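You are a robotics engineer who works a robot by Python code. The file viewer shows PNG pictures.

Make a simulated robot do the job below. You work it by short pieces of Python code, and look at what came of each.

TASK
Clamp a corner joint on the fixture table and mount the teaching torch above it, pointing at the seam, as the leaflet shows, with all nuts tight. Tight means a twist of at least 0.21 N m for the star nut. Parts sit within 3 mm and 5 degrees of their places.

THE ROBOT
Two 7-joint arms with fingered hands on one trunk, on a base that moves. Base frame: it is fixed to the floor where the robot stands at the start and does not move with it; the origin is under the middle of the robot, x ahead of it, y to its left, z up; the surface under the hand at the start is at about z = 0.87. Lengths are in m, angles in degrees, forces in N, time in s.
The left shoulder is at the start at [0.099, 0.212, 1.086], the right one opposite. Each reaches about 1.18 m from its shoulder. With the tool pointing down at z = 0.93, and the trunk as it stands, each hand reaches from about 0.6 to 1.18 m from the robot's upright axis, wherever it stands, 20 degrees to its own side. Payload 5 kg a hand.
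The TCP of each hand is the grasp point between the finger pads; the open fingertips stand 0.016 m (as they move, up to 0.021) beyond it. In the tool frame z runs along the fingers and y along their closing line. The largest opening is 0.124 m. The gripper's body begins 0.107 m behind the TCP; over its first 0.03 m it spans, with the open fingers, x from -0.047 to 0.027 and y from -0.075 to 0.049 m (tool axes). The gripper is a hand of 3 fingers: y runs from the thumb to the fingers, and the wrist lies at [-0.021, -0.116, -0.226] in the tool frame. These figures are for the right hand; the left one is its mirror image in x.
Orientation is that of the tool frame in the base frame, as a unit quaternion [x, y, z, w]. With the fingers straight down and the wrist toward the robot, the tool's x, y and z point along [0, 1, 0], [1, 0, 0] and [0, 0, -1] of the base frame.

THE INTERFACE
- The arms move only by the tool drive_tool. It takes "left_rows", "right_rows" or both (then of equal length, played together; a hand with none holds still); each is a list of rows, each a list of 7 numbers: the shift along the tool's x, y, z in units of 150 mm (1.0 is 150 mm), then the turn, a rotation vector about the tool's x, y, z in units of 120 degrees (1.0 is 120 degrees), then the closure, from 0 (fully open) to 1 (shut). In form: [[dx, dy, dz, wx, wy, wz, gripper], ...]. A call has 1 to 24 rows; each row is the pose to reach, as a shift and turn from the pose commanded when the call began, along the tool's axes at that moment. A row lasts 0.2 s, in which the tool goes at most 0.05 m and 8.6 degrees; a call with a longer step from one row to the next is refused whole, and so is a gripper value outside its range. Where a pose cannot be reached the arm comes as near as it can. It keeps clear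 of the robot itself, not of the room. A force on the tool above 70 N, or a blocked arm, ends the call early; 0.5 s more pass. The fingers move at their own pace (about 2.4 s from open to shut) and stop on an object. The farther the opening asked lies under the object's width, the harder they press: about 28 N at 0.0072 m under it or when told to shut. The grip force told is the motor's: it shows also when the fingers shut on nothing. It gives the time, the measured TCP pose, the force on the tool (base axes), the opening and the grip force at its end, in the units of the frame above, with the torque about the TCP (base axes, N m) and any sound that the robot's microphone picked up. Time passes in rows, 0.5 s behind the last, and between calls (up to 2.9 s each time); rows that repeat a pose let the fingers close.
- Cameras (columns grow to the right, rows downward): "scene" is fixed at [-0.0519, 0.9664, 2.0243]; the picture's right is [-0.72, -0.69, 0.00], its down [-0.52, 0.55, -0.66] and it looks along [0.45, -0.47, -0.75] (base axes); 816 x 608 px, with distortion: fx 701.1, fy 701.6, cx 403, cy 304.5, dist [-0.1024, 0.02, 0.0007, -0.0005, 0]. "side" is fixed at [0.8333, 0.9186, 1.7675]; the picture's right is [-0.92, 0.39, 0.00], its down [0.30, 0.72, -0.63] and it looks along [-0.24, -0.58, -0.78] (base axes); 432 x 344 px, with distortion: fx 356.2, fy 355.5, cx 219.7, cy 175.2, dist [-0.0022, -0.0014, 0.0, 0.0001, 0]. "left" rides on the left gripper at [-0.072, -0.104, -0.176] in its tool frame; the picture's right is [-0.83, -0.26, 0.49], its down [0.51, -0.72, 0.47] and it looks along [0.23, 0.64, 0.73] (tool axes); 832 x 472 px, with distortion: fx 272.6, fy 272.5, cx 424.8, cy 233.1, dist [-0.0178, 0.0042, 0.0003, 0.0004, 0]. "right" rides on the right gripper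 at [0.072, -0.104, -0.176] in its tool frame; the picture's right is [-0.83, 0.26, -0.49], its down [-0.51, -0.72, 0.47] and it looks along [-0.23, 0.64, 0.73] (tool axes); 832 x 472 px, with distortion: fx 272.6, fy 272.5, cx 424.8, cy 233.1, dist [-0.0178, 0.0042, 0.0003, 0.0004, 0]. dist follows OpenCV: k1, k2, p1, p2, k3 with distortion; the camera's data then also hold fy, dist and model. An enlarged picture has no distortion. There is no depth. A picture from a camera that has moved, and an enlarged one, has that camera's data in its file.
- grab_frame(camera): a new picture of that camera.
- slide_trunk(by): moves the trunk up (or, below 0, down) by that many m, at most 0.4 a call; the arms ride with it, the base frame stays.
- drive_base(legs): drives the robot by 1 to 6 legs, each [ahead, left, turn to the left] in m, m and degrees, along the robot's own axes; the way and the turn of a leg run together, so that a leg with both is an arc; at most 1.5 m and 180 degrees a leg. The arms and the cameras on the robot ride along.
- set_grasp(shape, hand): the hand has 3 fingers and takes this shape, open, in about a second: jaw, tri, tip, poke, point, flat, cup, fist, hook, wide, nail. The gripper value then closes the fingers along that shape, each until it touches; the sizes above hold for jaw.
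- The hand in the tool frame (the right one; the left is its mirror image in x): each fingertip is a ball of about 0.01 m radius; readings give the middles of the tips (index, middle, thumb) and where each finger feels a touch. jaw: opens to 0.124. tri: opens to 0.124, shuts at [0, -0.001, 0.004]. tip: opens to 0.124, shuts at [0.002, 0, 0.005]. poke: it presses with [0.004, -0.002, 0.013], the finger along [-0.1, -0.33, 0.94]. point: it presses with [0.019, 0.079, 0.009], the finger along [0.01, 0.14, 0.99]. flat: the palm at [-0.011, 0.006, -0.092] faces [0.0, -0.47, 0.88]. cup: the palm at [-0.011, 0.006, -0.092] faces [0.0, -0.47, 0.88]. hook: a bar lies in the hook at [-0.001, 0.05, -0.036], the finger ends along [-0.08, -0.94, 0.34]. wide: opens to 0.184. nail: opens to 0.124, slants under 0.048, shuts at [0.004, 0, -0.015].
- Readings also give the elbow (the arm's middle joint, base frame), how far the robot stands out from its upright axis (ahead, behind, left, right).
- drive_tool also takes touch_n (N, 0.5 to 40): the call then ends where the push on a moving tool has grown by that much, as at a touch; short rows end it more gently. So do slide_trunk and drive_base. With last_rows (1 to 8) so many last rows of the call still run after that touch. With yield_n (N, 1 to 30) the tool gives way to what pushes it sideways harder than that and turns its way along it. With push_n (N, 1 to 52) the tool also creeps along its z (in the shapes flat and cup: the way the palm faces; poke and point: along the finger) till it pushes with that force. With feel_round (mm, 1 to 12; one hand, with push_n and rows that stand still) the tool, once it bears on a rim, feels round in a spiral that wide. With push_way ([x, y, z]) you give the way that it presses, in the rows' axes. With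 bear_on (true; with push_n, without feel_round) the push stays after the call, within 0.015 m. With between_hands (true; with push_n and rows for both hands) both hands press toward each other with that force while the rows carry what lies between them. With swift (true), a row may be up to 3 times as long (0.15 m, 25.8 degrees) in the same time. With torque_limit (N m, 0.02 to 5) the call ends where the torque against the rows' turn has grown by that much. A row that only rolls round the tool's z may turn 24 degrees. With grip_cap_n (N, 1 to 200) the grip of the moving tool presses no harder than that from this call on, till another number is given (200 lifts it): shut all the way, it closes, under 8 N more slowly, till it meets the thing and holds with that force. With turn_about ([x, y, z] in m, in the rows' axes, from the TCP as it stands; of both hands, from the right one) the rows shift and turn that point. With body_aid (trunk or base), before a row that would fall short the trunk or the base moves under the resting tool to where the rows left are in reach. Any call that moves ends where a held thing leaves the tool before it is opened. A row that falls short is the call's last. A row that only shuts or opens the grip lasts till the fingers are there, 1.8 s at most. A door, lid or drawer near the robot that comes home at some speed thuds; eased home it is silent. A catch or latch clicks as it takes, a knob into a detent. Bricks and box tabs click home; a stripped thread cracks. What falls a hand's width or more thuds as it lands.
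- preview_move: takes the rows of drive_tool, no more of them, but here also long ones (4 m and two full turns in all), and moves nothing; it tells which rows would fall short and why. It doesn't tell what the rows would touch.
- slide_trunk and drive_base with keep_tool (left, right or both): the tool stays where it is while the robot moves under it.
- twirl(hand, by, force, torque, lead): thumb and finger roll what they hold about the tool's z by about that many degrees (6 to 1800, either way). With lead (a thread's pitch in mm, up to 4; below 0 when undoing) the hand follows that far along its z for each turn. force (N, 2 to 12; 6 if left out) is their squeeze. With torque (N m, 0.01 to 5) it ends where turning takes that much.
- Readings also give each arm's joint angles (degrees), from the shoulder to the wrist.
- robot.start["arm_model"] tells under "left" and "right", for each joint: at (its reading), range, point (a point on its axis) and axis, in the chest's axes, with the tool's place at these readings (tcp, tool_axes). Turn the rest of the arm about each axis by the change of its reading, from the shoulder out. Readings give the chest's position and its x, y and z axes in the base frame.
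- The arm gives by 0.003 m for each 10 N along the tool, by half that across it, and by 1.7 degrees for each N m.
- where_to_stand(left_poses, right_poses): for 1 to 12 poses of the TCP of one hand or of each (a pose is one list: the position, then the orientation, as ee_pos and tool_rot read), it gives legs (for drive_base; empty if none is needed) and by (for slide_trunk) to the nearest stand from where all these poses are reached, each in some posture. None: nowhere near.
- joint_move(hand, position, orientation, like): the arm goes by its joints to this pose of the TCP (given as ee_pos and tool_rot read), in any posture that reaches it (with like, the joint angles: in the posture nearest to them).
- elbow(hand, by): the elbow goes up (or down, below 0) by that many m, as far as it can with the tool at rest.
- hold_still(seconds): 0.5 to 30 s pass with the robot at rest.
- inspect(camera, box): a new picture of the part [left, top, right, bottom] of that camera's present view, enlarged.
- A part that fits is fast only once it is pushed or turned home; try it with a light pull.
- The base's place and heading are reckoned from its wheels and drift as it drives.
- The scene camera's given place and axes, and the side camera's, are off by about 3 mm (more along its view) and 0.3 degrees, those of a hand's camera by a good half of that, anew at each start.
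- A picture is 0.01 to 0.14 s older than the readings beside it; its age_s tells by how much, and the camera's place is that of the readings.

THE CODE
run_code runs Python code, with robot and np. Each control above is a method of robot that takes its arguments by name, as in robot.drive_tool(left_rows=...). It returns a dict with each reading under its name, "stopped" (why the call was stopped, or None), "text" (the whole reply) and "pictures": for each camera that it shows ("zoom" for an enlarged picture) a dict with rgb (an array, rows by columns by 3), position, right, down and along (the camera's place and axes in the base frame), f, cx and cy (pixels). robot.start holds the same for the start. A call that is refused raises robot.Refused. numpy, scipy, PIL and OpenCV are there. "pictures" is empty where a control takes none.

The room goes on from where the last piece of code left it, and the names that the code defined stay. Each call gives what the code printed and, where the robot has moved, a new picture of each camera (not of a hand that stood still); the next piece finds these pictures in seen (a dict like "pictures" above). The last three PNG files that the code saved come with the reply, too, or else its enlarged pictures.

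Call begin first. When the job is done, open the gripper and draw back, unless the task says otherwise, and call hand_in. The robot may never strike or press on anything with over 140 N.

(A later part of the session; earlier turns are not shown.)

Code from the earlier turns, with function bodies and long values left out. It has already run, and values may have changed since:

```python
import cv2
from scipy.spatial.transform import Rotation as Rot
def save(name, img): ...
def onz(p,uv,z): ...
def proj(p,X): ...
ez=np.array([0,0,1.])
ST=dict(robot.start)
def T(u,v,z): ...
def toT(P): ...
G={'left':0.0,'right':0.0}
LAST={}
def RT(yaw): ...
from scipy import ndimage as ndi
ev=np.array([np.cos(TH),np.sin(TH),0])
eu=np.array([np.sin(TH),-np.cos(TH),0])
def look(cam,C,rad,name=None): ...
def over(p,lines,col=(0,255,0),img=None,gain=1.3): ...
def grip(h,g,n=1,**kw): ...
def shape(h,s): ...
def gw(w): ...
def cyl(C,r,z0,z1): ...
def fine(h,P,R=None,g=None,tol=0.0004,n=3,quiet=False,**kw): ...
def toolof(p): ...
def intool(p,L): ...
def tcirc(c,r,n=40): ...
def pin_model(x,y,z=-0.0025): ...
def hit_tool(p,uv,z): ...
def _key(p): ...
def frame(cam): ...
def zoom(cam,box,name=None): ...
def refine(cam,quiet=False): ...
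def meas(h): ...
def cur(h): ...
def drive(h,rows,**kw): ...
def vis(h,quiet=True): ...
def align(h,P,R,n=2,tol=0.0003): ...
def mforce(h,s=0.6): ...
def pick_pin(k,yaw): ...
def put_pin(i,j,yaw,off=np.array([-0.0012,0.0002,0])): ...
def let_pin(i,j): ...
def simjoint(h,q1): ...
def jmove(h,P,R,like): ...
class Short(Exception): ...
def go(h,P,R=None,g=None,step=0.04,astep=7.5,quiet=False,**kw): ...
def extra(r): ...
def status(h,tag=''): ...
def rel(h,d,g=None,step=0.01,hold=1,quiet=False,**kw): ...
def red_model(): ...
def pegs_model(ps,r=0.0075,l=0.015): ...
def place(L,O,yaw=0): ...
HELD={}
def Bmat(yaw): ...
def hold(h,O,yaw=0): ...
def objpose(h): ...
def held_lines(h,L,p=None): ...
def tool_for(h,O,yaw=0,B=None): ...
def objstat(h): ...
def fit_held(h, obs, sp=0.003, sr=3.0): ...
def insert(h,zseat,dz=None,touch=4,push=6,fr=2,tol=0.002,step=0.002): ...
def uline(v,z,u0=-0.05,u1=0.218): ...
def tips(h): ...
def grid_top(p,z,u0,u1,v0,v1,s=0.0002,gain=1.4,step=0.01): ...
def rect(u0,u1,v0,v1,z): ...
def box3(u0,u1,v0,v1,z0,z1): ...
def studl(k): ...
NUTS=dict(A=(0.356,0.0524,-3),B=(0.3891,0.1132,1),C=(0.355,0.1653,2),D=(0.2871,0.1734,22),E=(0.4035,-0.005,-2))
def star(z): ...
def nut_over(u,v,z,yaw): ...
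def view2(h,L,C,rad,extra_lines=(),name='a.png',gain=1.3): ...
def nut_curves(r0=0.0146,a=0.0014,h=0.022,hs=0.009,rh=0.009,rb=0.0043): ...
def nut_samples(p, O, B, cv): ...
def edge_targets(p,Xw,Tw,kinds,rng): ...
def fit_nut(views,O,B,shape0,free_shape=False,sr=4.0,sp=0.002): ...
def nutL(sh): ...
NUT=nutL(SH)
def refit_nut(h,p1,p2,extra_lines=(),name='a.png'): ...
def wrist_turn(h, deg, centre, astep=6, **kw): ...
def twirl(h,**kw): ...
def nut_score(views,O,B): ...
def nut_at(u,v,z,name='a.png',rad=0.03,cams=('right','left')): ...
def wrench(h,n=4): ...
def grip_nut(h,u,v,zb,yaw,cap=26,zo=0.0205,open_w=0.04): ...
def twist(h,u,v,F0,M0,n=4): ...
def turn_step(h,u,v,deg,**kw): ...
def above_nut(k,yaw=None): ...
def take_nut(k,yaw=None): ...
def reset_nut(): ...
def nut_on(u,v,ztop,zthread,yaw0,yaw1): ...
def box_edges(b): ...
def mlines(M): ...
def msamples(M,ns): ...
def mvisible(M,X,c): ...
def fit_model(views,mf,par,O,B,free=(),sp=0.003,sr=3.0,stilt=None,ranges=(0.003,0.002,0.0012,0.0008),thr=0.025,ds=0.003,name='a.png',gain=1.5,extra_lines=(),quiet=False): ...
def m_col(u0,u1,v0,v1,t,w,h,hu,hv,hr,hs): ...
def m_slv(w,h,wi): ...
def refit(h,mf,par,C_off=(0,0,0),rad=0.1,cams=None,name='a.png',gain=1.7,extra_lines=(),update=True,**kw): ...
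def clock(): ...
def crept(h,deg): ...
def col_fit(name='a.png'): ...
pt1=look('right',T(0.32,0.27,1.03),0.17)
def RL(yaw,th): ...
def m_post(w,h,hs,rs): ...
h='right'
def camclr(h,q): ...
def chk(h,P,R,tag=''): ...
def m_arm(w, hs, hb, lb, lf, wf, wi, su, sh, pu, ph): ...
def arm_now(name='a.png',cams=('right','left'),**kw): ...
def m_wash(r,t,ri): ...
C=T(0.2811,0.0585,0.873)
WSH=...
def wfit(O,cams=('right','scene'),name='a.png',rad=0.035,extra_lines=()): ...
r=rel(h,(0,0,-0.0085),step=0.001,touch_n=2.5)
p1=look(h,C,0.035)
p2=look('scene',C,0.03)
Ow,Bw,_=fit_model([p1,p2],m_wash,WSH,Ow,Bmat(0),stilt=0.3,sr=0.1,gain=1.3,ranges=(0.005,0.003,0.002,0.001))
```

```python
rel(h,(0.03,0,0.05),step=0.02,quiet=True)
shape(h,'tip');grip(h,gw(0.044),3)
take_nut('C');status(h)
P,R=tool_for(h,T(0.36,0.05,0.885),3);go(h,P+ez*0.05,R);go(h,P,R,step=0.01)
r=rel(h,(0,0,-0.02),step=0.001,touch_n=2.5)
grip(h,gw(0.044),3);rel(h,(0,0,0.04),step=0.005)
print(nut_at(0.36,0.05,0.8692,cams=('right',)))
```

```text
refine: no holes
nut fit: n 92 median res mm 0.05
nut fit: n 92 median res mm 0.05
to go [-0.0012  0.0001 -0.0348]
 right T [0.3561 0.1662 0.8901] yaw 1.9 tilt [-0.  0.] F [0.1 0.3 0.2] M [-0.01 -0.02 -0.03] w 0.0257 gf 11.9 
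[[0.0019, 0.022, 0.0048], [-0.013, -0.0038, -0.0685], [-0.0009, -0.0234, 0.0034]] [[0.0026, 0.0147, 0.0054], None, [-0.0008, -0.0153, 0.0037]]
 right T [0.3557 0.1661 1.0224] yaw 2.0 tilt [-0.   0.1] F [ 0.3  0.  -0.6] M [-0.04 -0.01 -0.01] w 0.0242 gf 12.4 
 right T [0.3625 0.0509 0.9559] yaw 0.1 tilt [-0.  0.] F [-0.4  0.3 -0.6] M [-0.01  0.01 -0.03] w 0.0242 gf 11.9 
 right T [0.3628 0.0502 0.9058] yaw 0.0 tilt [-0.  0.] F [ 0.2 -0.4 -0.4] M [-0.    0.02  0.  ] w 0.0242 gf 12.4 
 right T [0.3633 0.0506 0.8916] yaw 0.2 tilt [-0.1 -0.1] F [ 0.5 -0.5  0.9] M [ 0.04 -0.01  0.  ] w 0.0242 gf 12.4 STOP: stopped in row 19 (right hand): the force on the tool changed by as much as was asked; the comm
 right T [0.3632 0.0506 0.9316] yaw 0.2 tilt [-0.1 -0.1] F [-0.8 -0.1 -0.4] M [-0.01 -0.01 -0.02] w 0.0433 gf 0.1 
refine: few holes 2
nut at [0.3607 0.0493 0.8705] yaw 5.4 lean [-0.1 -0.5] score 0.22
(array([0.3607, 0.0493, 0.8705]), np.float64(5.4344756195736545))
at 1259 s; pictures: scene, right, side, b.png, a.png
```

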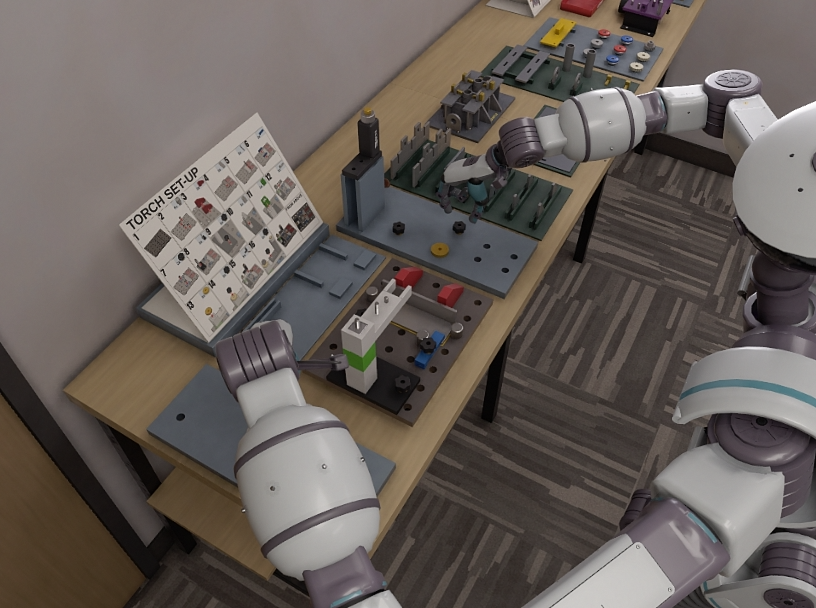

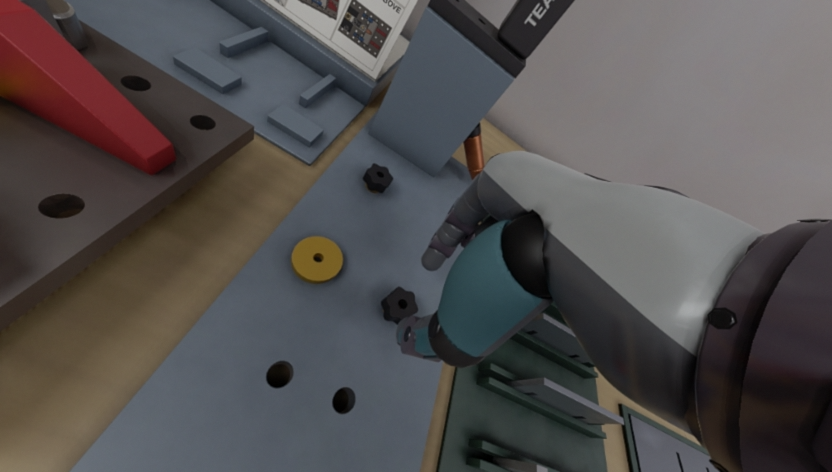

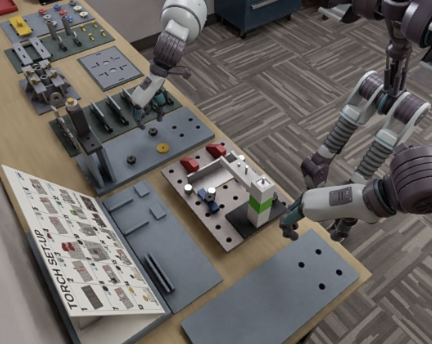

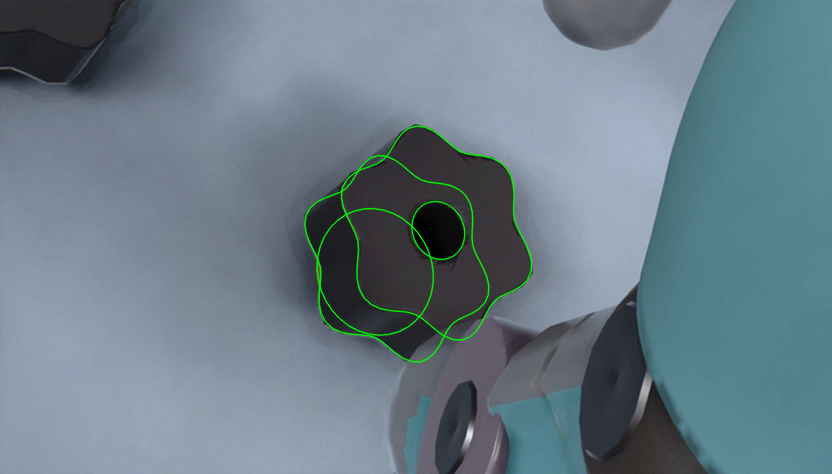

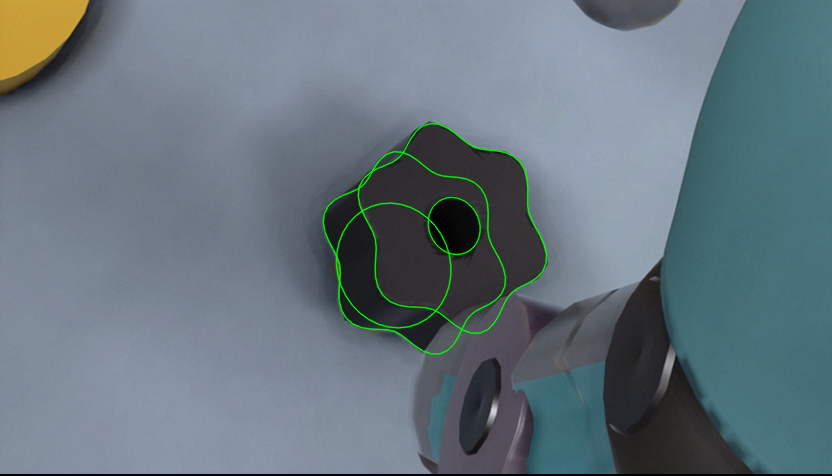

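```python
NUTS['C']=(0.3607,0.0493,5)
go(h,T(0.29,0.058,0.95),0)
shape(h,'nail');grip(h,gw(0.050),4)
R=Rot.from_rotvec(eu*np.radians(1.3)).as_matrix()@RT(0);C=Ow+ez*0.004
go(h,T(0.2796,0.0582,0.882)-R@np.array([0.0015,0,0]),R,step=0.01)
p1=look(h,C,0.035);O1,B1,_=fit_model([p1],m_wash,WSH,Ow,Bmat(0),stilt=0.1,sr=0.1,gain=1.2,name=None)
Pt,Rt=toolof(p1);d=O1-Pt-Rt@np.array([0.0015,-0.0008,0.0]);d=np.array([d@eu,d@ev,d[2]]);print(d)
rel(h,(d[0],d[1],-0.008),step=0.002,touch_n=3,quiet=True)
r=rel(h,(0,0,-0.009),step=0.001,touch_n=3);print(r.get('right_touch'))
r=drive(h,[[0,0,0,0,0,0,1.0]]*6,push_n=3,grip_cap_n=7);extra(r);status(h);print(r.get('right_touch'),ST['right_fingertips'])
r=rel(h,(0,0,0.012),step=0.006);print(r.get('right_touch'))
O1,B1=wfit(Ow+ez*0.008)
```

```text
right T [0.2899 0.0578 0.9497] yaw 0.0 tilt [0. 0.] F [ 0.7  0.1 -1. ] M [-0.02  0.01 -0.01] w 0.0433 gf 0.1 
 right T [0.2809 0.0585 0.8817] yaw -0.1 tilt [0.1 1.3] F [0.3 0.4 0.8] M [-0.   -0.02  0.02] w 0.0498 gf 0.0 
fit [0.2795 0.0582 0.87  ] yaw -0.00 lean [0.   0.01] n [70] med mm 0.03 {}
[-0.0004  0.0001 -0.011 ]
 right T [0.281  0.0577 0.867 ] yaw -0.4 tilt [0.3 1.3] F [0.6 0.5 1.5] M [-0.   -0.01 -0.02] w 0.0497 gf 0.0 STOP: stopped in row 9 (right hand): the force on the tool changed by as much as was asked; the comma
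None
 right T [0.2798 0.0583 0.865 ] yaw -0.4 tilt [0.3 1.4] F [ 0.8 -0.7  2.9] M [ 0.01  0.03 -0.01] w 0.0336 gf 6.7 
[[0.0018, 0.0202, -0.0102], None, [0.0032, -0.0216, -0.012]] [[0.0043, 0.0264, -0.0138], [-0.0115, -0.003, -0.071], [0.0032, -0.0296, -0.0166]]
 right T [0.2799 0.0583 0.8769] yaw -0.4 tilt [0.3 1.4] F [-0.3 -0.5 -0.4] M [0.02 0.   0.  ] w 0.0328 gf 7.0 
[[-0.0008, 0.0199, -0.0058], None, [-0.0009, -0.0204, -0.0057]]
fit [0.2787 0.056  0.8771] yaw 0.06 lean [-14.84   0.45] n [60, 75] med mm 0.09 {}
   in tool [ 0.0012 -0.0023 -0.0002]
at 1272 s; pictures: scene, right, side, a.png
```

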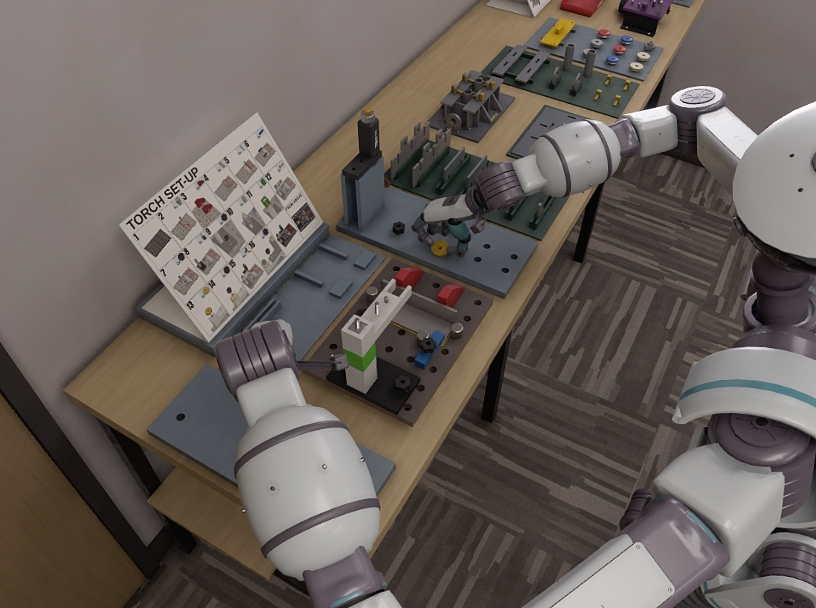

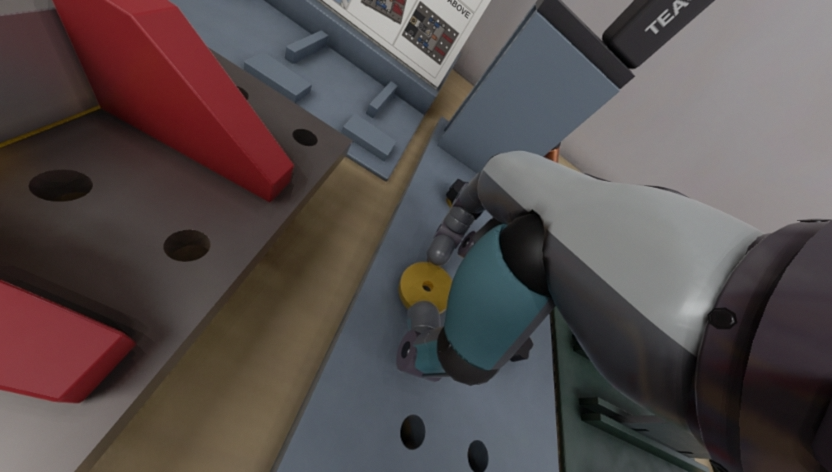

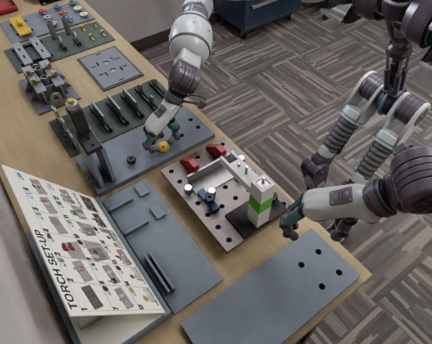

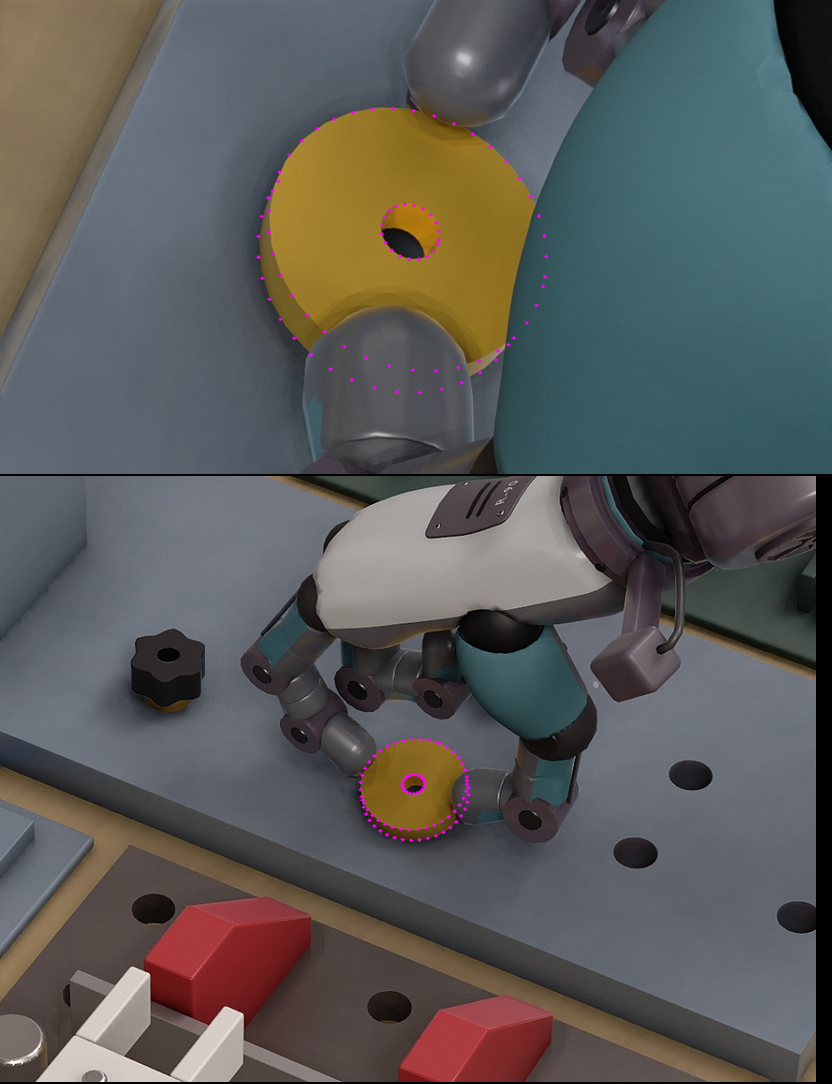

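```python
def level_tool(O):
    o,Bt=HELD['right'];P,R=cur('right');n=(R@Bt)[:,2];ax=np.cross(n,ez);Q=Rot.from_rotvec(ax/np.linalg.norm(ax)*np.arccos(n@ez)).as_matrix()
    R1=Q@R;return np.array(O)-R1@o,R1
rel(h,(0,0,0.012),step=0.006,quiet=True)
P,R=level_tool(T(0.28,0.057,0.902));go(h,P,R,step=0.006,astep=4);print(LAST['r'].get('right_touch'))
O1,B1=wfit(objpose(h)[0])
print(mforce(h,5),LAST['r'].get('right_touch'),ST['right_grasp_force'])
O1,B1=wfit(objpose(h)[0])
```

```text
right T [0.2813 0.0595 0.9014] yaw -0.8 tilt [-14.6   1.8] F [-0.2 -0.  -0.6] M [0.02 0.   0.01] w 0.0328 gf 7.0 
[[-0.0002, 0.0193, -0.0056], None, [-0.0012, -0.0208, -0.0067]]
fit [0.2812 0.0594 0.9006] yaw -0.01 lean [-0.77 -0.75] n [61, 77] med mm 0.14 {}
   in tool [-0.0001 -0.0001  0.0008]
[-0.0319  0.0799 -0.98  ] [[-0.0002, 0.0193, -0.0056], None, [-0.0012, -0.0208, -0.0067]] 6.8
fit [0.2812 0.0592 0.9005] yaw -0.00 lean [-0.85 -0.46] n [61, 75] med mm 0.14 {}
   in tool [-0.0001 -0.0003  0.0008]
at 1280 s; pictures: scene, right, side, a.png
```

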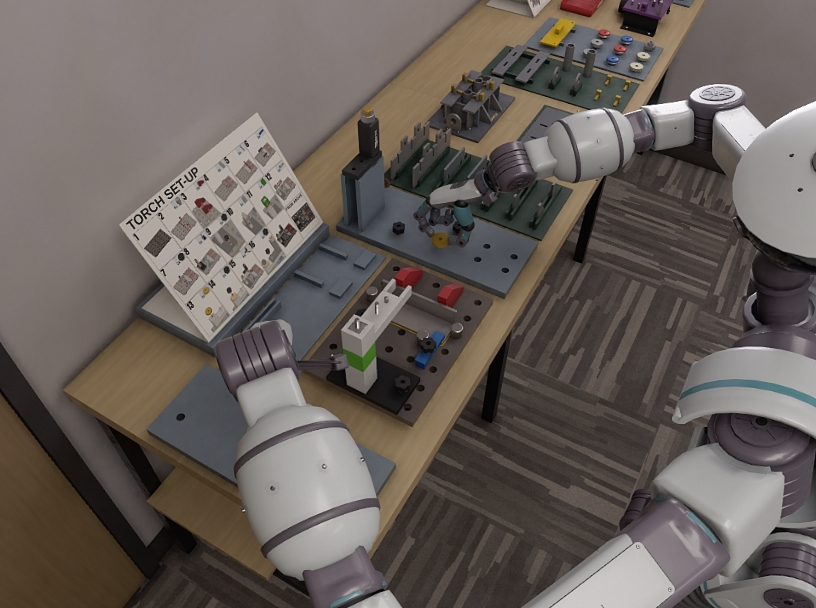

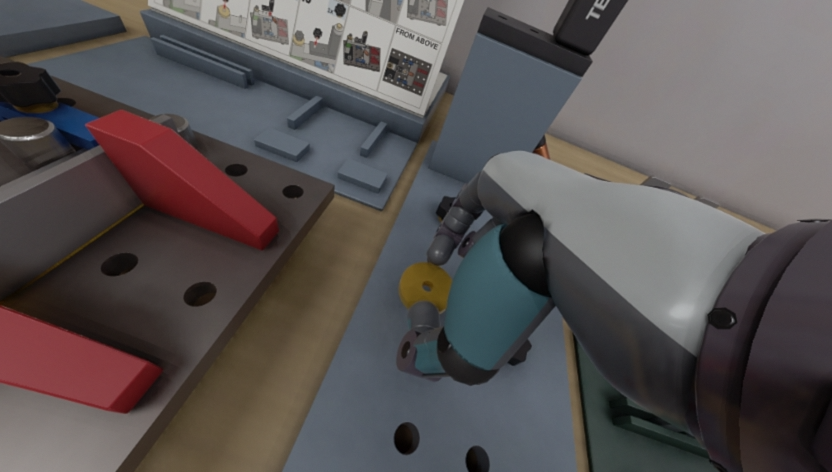

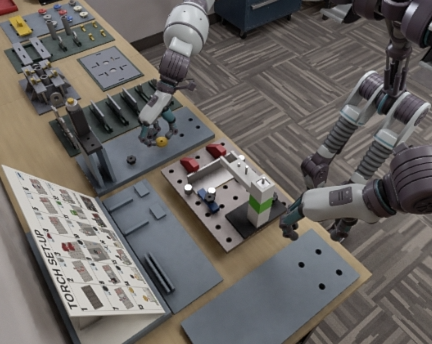

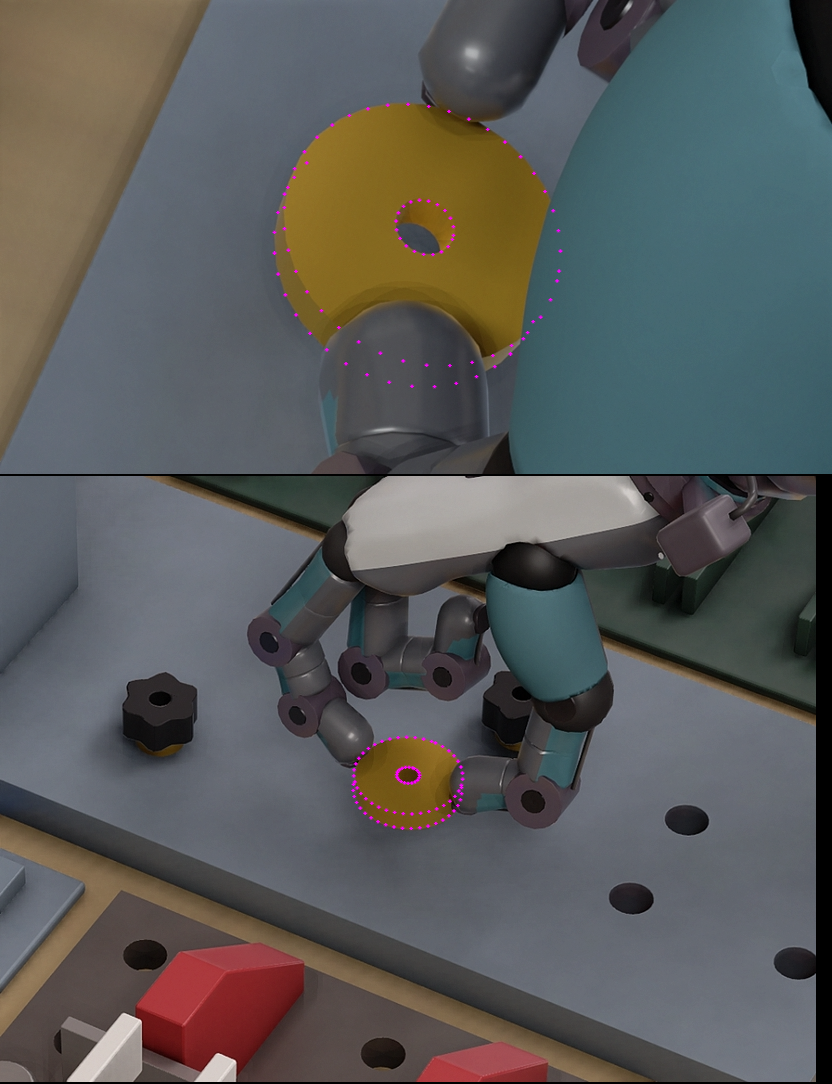

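```python
P,R=level_tool(T(0.27,0.05,1.0));go(h,P,R,step=0.012,quiet=True)
P,R=level_tool(T(0.18,0.03,1.125));go(h,P,R,step=0.018,quiet=True);print(LAST['r'].get('right_touch'))
P,R=level_tool(T(-0.15,0.0003,1.125));go(h,P,R,step=0.018);print(LAST['r'].get('right_touch'))
stl=cyl(T(-0.15,0.0003,0),0.004,1.083,1.1026)
vis('right');vis('left')
O1,B1=wfit(objpose(h)[0],cams=('right','left'),extra_lines=stl)
```

```text
>> heard: thud
STOP right T [0.2525 0.0456 1.029 ] yaw -0.7 tilt [-15.4   1.3] F [ 0.8 -0.6 -0.9] M [0.02 0.03 0.  ] w 0.0180 gf 0.1 STOP: stopped in row 4 (right hand): the held thing left the tool; the commanded pose is now the meas
[98.9, 65.7, -79.4, 113.5, 61.8, -55.5, 59.8]
Traceback (most recent call last):
  File "code165", line 2, in <module>
    P,R=level_tool(T(0.18,0.03,1.125));go(h,P,R,step=0.018,quiet=True);print(LAST['r'].get('right_touch'))
                                       ~~^^^^^^^^^^^^^^^^^^^^^^^^^^^^^
  File "code33", line 15, in go
    extra(r);status(h,'STOP');print(ST[h+'_joint angles']);raise Short()
                                                           ^^^^^^^^^^^^^
Short
at 1283 s; pictures: scene, right, side
```

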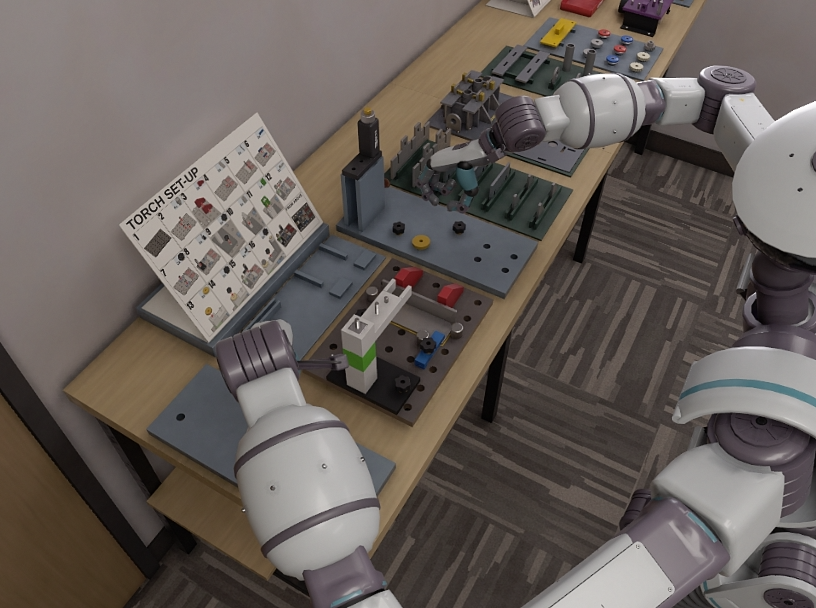

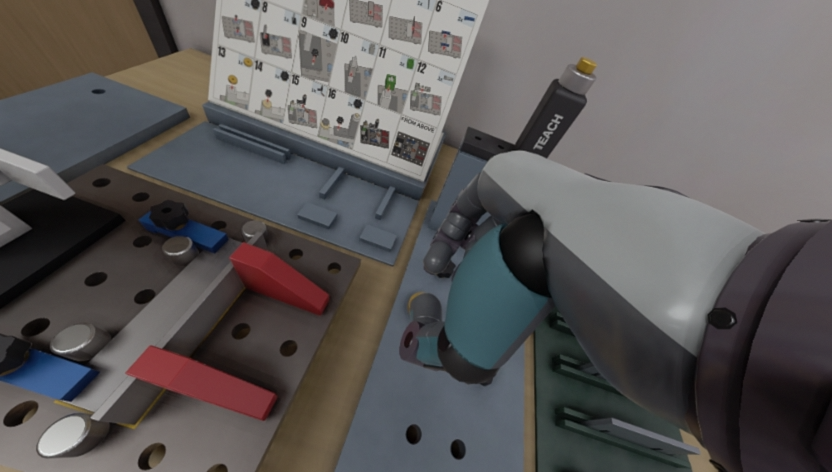

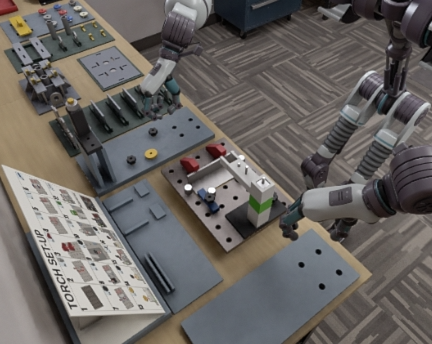

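```python
grip(h,gw(0.050),3)
p=look('scene',T(0.29,0.11,0.873),0.06)
rgb=p['rgb'].astype(int);m=(rgb[...,0]>rgb[...,2]+60)&(rgb[...,1]>rgb[...,2]+40)&(rgb[...,2]<50)
lab,n=ndi.label(m);k=np.argmax(ndi.sum(m,lab,range(1,n+1)))+1;cy,cx=ndi.center_of_mass(lab==k)
X=onz(p,np.array([[cx,cy]]),0.8735)[0];print(toT(X))
go(h,T(toT(X)[0],toT(X)[1]-0.005,0.94),0)
vis(h);C=X;p1=look(h,C,0.04);p2=look('scene',C,0.03)
Ow,Bw,_=fit_model([p1,p2],m_wash,WSH,np.r_[X[:2],0.8692],Bmat(0),stilt=0.3,sr=0.1,gain=1.3,ranges=(0.005,0.003,0.002,0.001))
print(nut_at(0.3607,0.0493,0.8692,cams=('right','scene'),name='b.png') if False else '')
```

```text
[0.281  0.1084 0.8735]
 right T [0.2811 0.1036 0.94  ] yaw 0.0 tilt [0. 0.] F [ 0.1 -0.7  0. ] M [ 0.02  0.   -0.01] w 0.0496 gf 0.0 
refine: few holes 2
fit [0.2777 0.1068 0.871 ] yaw -0.00 lean [0.3  0.51] n [78, 82] med mm 0.10 {}
at 1286 s; pictures: scene, right, side, a.png
```

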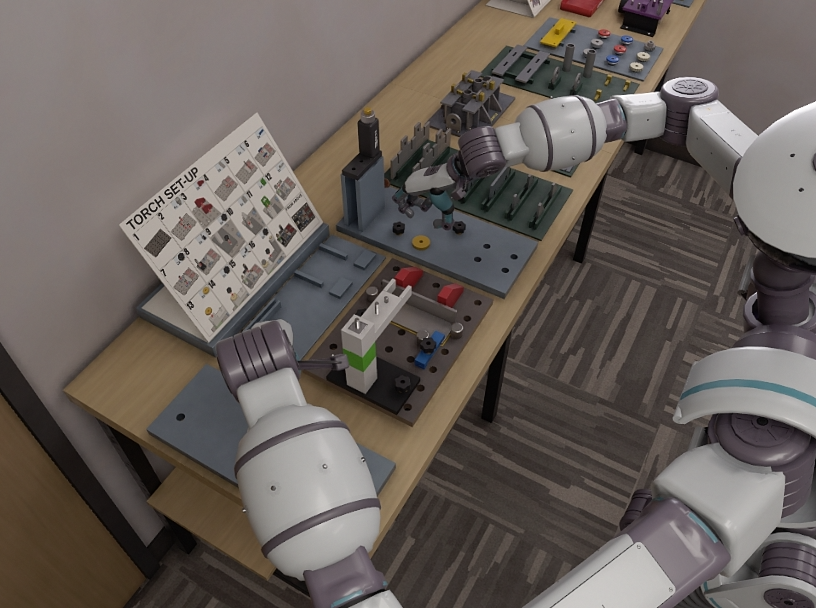

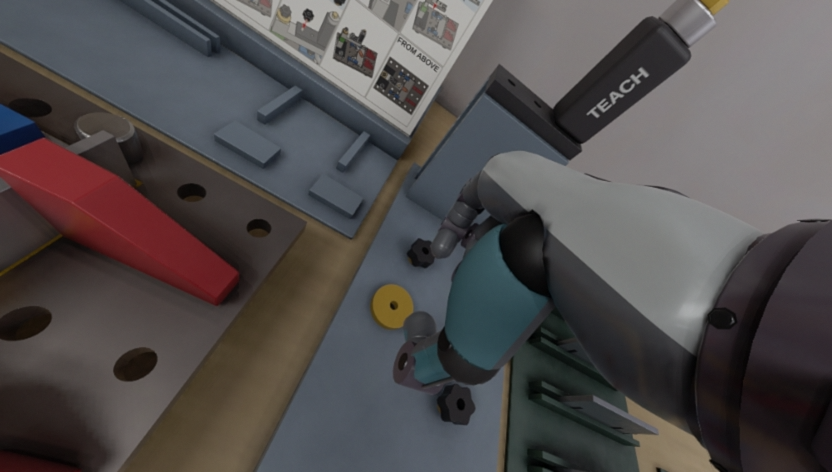

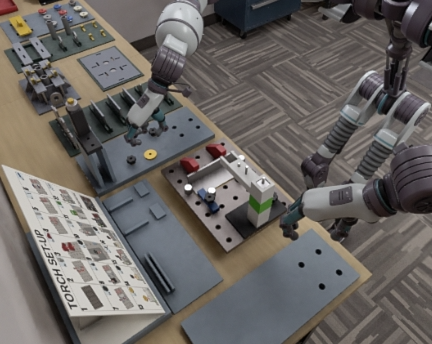

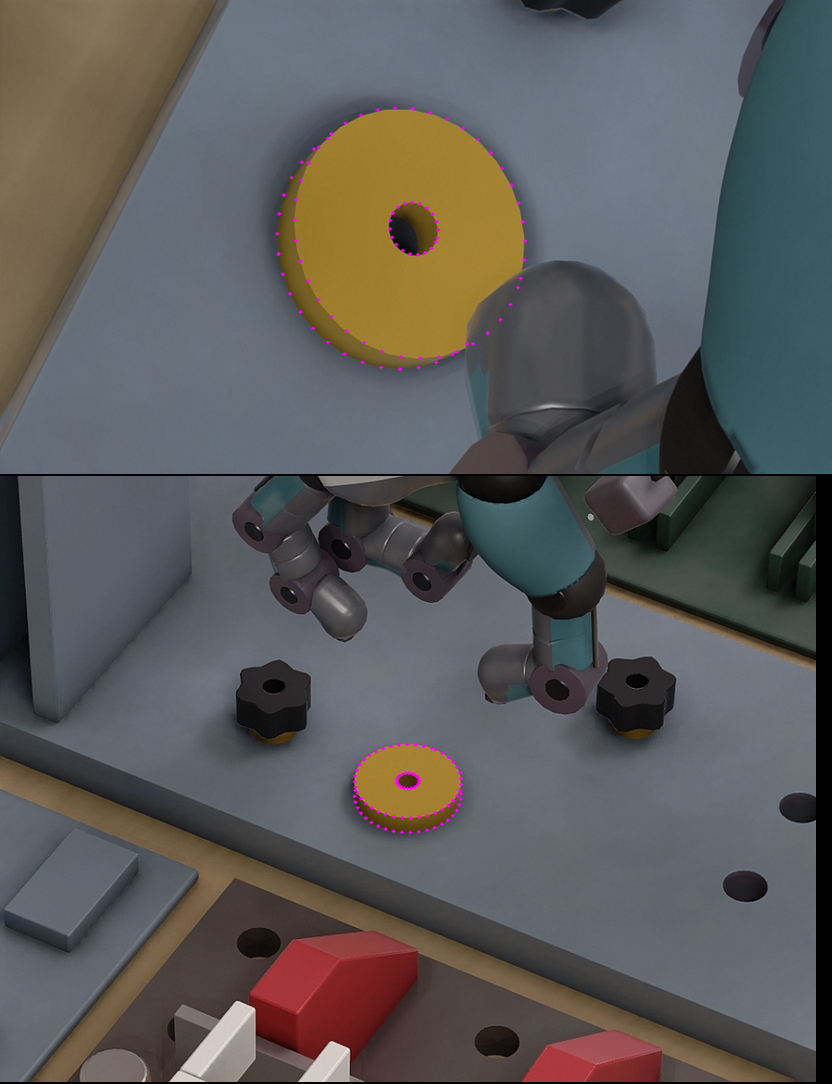

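```python
def RW(yaw,th=0,al=0):
    R=RT(yaw);return R@Rot.from_rotvec([np.radians(al),0,0]).as_matrix()@Rot.from_rotvec([0,np.radians(th),0]).as_matrix()
print(RW(0,0,-1.3)[:,2]@ev,RW(0,15)[:,2]@eu)
chk(h,T(0.36,0.05,0.9),RW(75,15));chk(h,T(0.28,0.107,0.9),RW(75,15))
Ow=T(0.279,0.1075,0.8692);C=Ow+ez*0.004
R=RW(75,0,-1.3)
go(h,T(0.285,0.10,0.94),R)
go(h,T(0.279,0.1075,0.90)-R@np.array([0.0015,0,0]),R,step=0.01)
r=rel(h,(0,0,-0.018),step=0.002,touch_n=3);assert not r['stopped']
p1=look(h,C,0.035);O1,B1,_=fit_model([p1],m_wash,WSH,Ow,Bmat(0),stilt=0.1,sr=0.1,gain=1.2,name='b.png')
Pt,Rt=toolof(p1);d=O1-Pt-Rt@np.array([0.0015,-0.0008,0.0]);d=np.array([d@eu,d@ev,d[2]]);print(d)
p=look('scene',C,0.05);save('a.png',over(p,[],gain=1.6))
```

```text
0.022687333572781358 -0.25881904510252074
 right [0.36 0.05 0.9 ] err 0.0000 margin 34 [ 84.  52. -64.  70. 112. -81. -60.] elbow [ 0.57 -0.34  1.15] cam (np.float64(0.082), np.float64(0.067))
 right [0.28  0.107 0.9  ] err 0.0000 margin 34 [ 87.  42. -64.  63. 109. -81. -57.] elbow [ 0.51 -0.28  1.14] cam (np.float64(0.081), np.float64(0.069))
 right T [0.2846 0.1002 0.94  ] yaw 74.9 tilt [-1.3  0.4] F [-0.2 -0.1  0. ] M [ 0.03 -0.01 -0.01] w 0.0496 gf 0.0 
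 right T [0.2793 0.1089 0.9   ] yaw 75.0 tilt [-1.3  0.3] F [-0.1 -0.2  1. ] M [-0.08 -0.01 -0.01] w 0.0496 gf 0.1 
 right T [0.2793 0.1089 0.8819] yaw 75.0 tilt [-1.3  0.3] F [-0.4 -0.2  0. ] M [ 0.02  0.06 -0.02] w 0.0496 gf 0.1 
fit [0.2798 0.108  0.8693] yaw -0.00 lean [-0.01 -0.01] n [72] med mm 0.02 {}
[-0.0014  0.0008 -0.0119]
at 1293 s; pictures: scene, right, side, b.png, a.png
```

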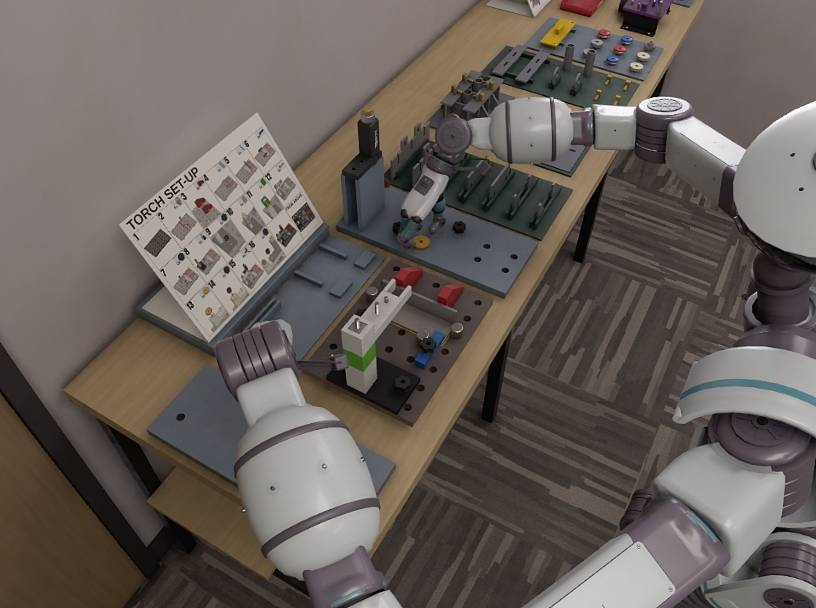

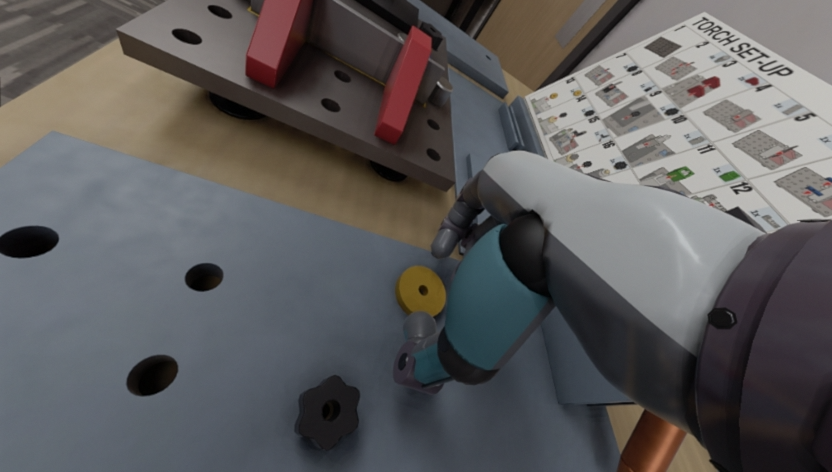

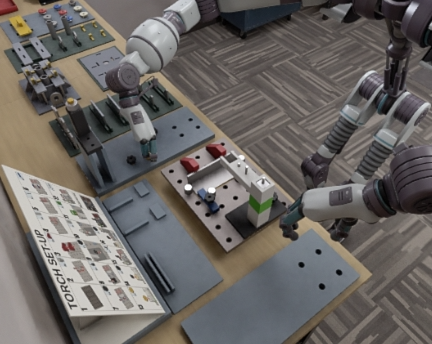

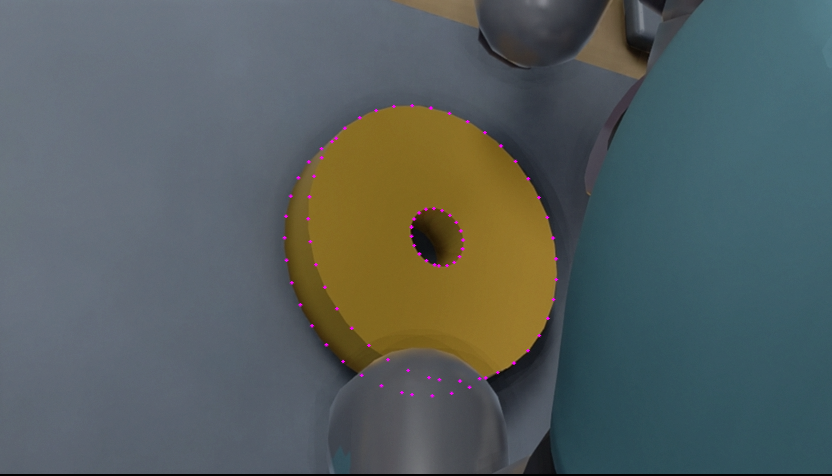

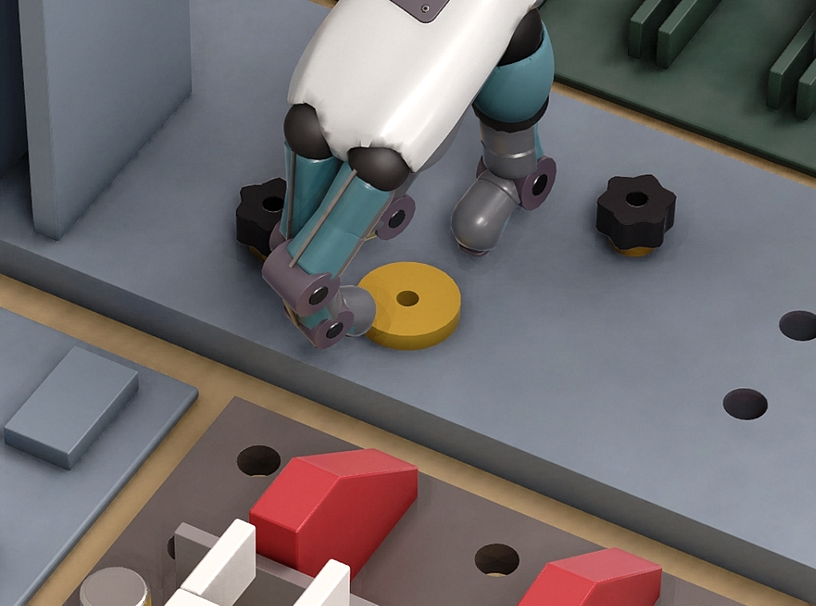

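```python
rel(h,(d[0],d[1],-0.008),step=0.002,touch_n=3,quiet=True)
r=rel(h,(0,0,-0.009),step=0.001,touch_n=3,quiet=True)
r=drive(h,[[0,0,0,0,0,0,1.0]]*6,push_n=3,grip_cap_n=7);extra(r);status(h);print(r.get('right_touch'))
r=rel(h,(0,0,0.012),step=0.006);print(r.get('right_touch'))
HELD[h]=(np.array([0,0,0.0008]),RW(75,15,-1.3).T@Bmat(0))
O1,B1=wfit(objpose(h)[0],name=None)
P,R=level_tool(T(0.347,0.098,0.877));go(h,P,R,step=0.006,astep=3);print(LAST['r'].get('right_touch'))
P,R=level_tool(T(0.347,0.098,0.8985));go(h,P,R,step=0.005,quiet=True)
P,R=level_tool(T(0.3607,0.0493,0.8975));go(h,P,R,step=0.006);print(LAST['r'].get('right_touch'))
nl=[T(0.3607,0.0493,0.8692)+l@Bmat(5.4).T for l in NUT]
O1,B1=wfit(objpose(h)[0],extra_lines=nl)
```

```text
right T [0.2797 0.1098 0.8675] yaw 74.7 tilt [-1.4  0.6] F [0.2 1.3 4.1] M [-0.02 -0.   -0.02] w 0.0330 gf 6.9 
[[0.0033, 0.0198, -0.0098], None, [0.002, -0.0212, -0.0105]]
 right T [0.2797 0.1098 0.8794] yaw 74.7 tilt [-1.4  0.6] F [ 0.1  0.6 -0.5] M [-0.02  0.04  0.03] w 0.0321 gf 6.7 
[[-0.0008, 0.0205, -0.0066], None, [-0.002, -0.0212, -0.0058]]
fit [0.2796 0.1093 0.8765] yaw -0.49 lean [ -4.1  -13.63] n [59, 75] med mm 0.18 {}
   in tool [ 0.0005 -0.0001  0.0029]
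 right T [0.3472 0.099  0.8794] yaw 74.3 tilt [ -5.5 -13. ] F [-0.7 -0.5 -0.6] M [-0.02 -0.    0.  ] w 0.0321 gf 7.0 
[[-0.0025, 0.0196, -0.0057], None, [-0.0022, -0.0211, -0.0054]]
 right T [0.3609 0.0504 0.9002] yaw 74.3 tilt [ -5.5 -13. ] F [-0.3  0.4 -1. ] M [0. 0. 0.] w 0.0321 gf 7.3 
[[-0.0024, 0.0201, -0.0053], None, [-0.0026, -0.0209, -0.0059]]
fit [0.3614 0.0501 0.8976] yaw -0.01 lean [-0.43 -3.49] n [58, 77] med mm 0.11 {}
   in tool [-0.0005 -0.0006  0.0025]
at 1307 s; pictures: scene, right, side, a.png
```

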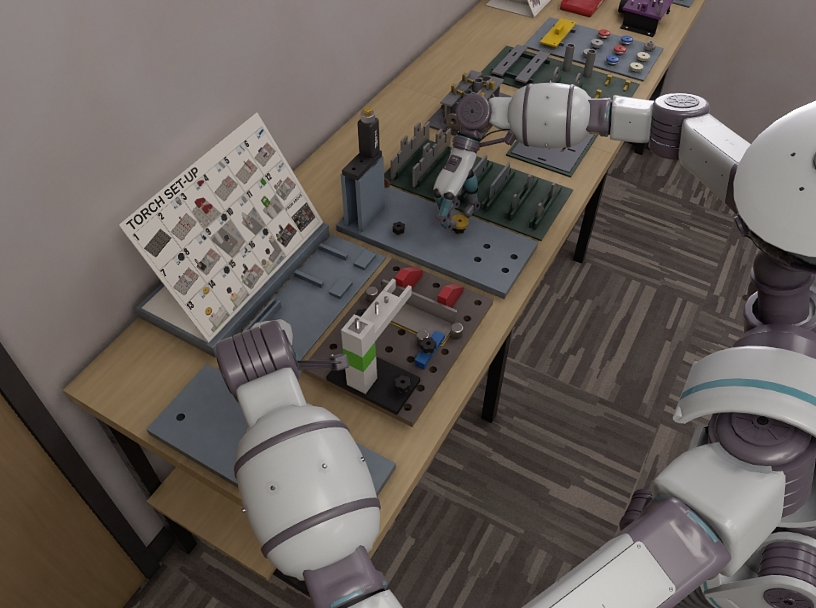

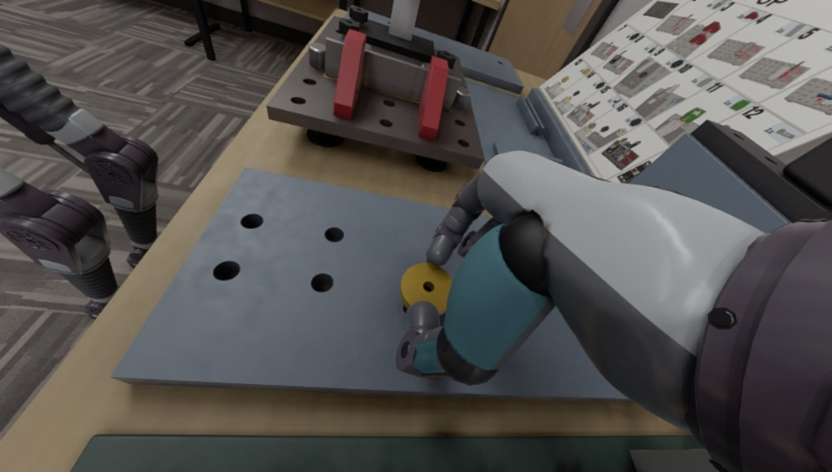

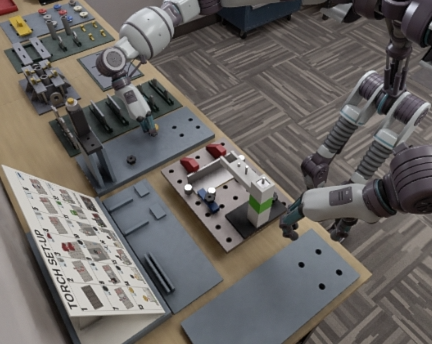

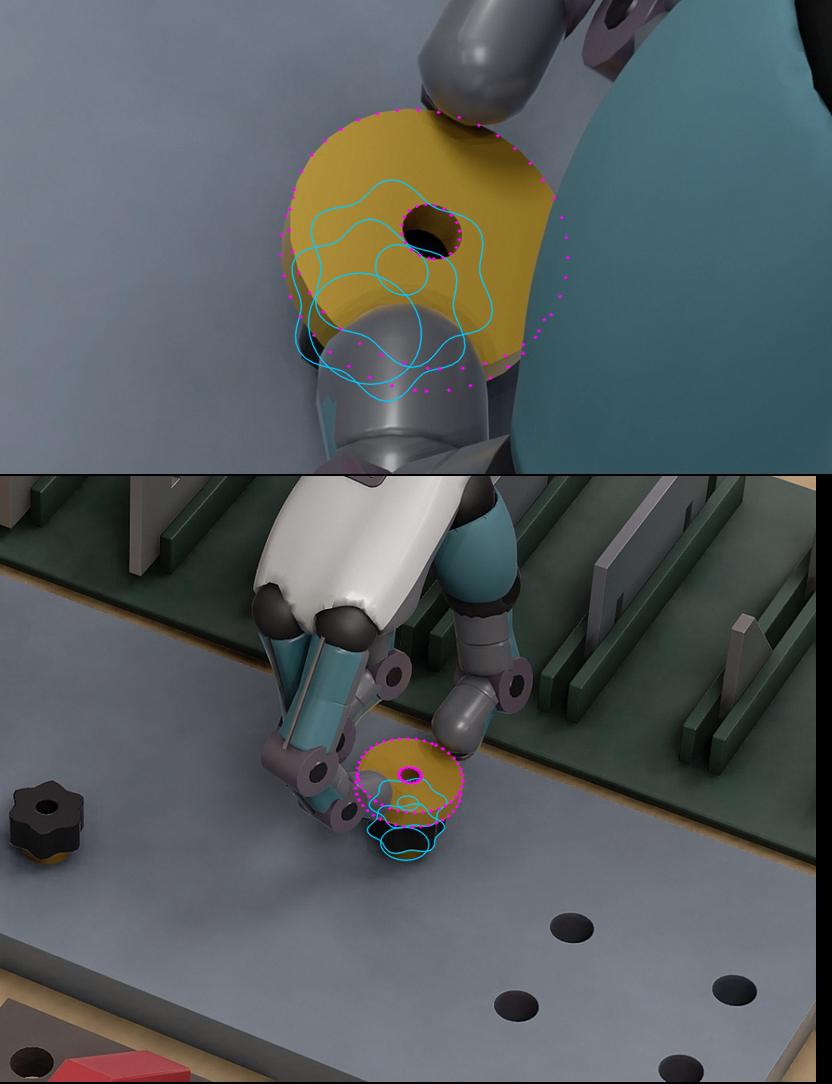

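```python
r=rel(h,(0,-0.0003,-0.0065),step=0.001,touch_n=2);print(mforce(h))
grip(h,gw(0.052),4);status(h)
r=rel(h,(0,0,0.05),step=0.005,touch_n=3)
go(h,T(0.361,0.049,0.96),0)
shape(h,'tri');grip(h,gw(0.054),4)
go(h,T(0.361,0.0485,0.925),0,step=0.01)
C=T(0.361,0.0495,0.895);p1=look(h,C,0.035);p2=look('scene',C,0.03)
Ow,Bw,_=fit_model([p1,p2],m_wash,WSH,T(0.3612,0.0497,0.8913),Bmat(0),stilt=3,sr=0.1,gain=1.3,extra_lines=nl)
```

```text
right T [0.3609 0.0501 0.8936] yaw 74.3 tilt [ -5.5 -13. ] F [-0.1 -0.5 -0.2] M [ 0.01 -0.02  0.01] w 0.0321 gf 6.7 
[ 0.1806 -0.2709 -0.82  ]
 right T [0.3609 0.0501 0.8936] yaw 74.3 tilt [ -5.5 -13. ] F [-0.1 -0.2  0.3] M [ 0.01 -0.01 -0.01] w 0.0514 gf 0.0 
 right T [0.3606 0.05   0.9435] yaw 74.3 tilt [ -5.5 -13. ] F [ 0.5 -0.4 -0.3] M [ 0.02 -0.05  0.  ] w 0.0514 gf 0.1 
 right T [0.3607 0.0495 0.9594] yaw 0.0 tilt [-0.1 -0.1] F [-0.3  0.6 -0.1] M [-0.05  0.02  0.  ] w 0.0514 gf 0.1 
 right T [0.3609 0.0483 0.9249] yaw 0.0 tilt [-0. -0.] F [0.7 0.6 0.5] M [-0.   -0.02  0.02] w 0.0536 gf 0.1 
fit [0.3623 0.0499 0.8904] yaw -0.00 lean [-0.15 -0.45] n [80, 83] med mm 0.10 {}
at 1321 s; pictures: scene, right, side, a.png
```

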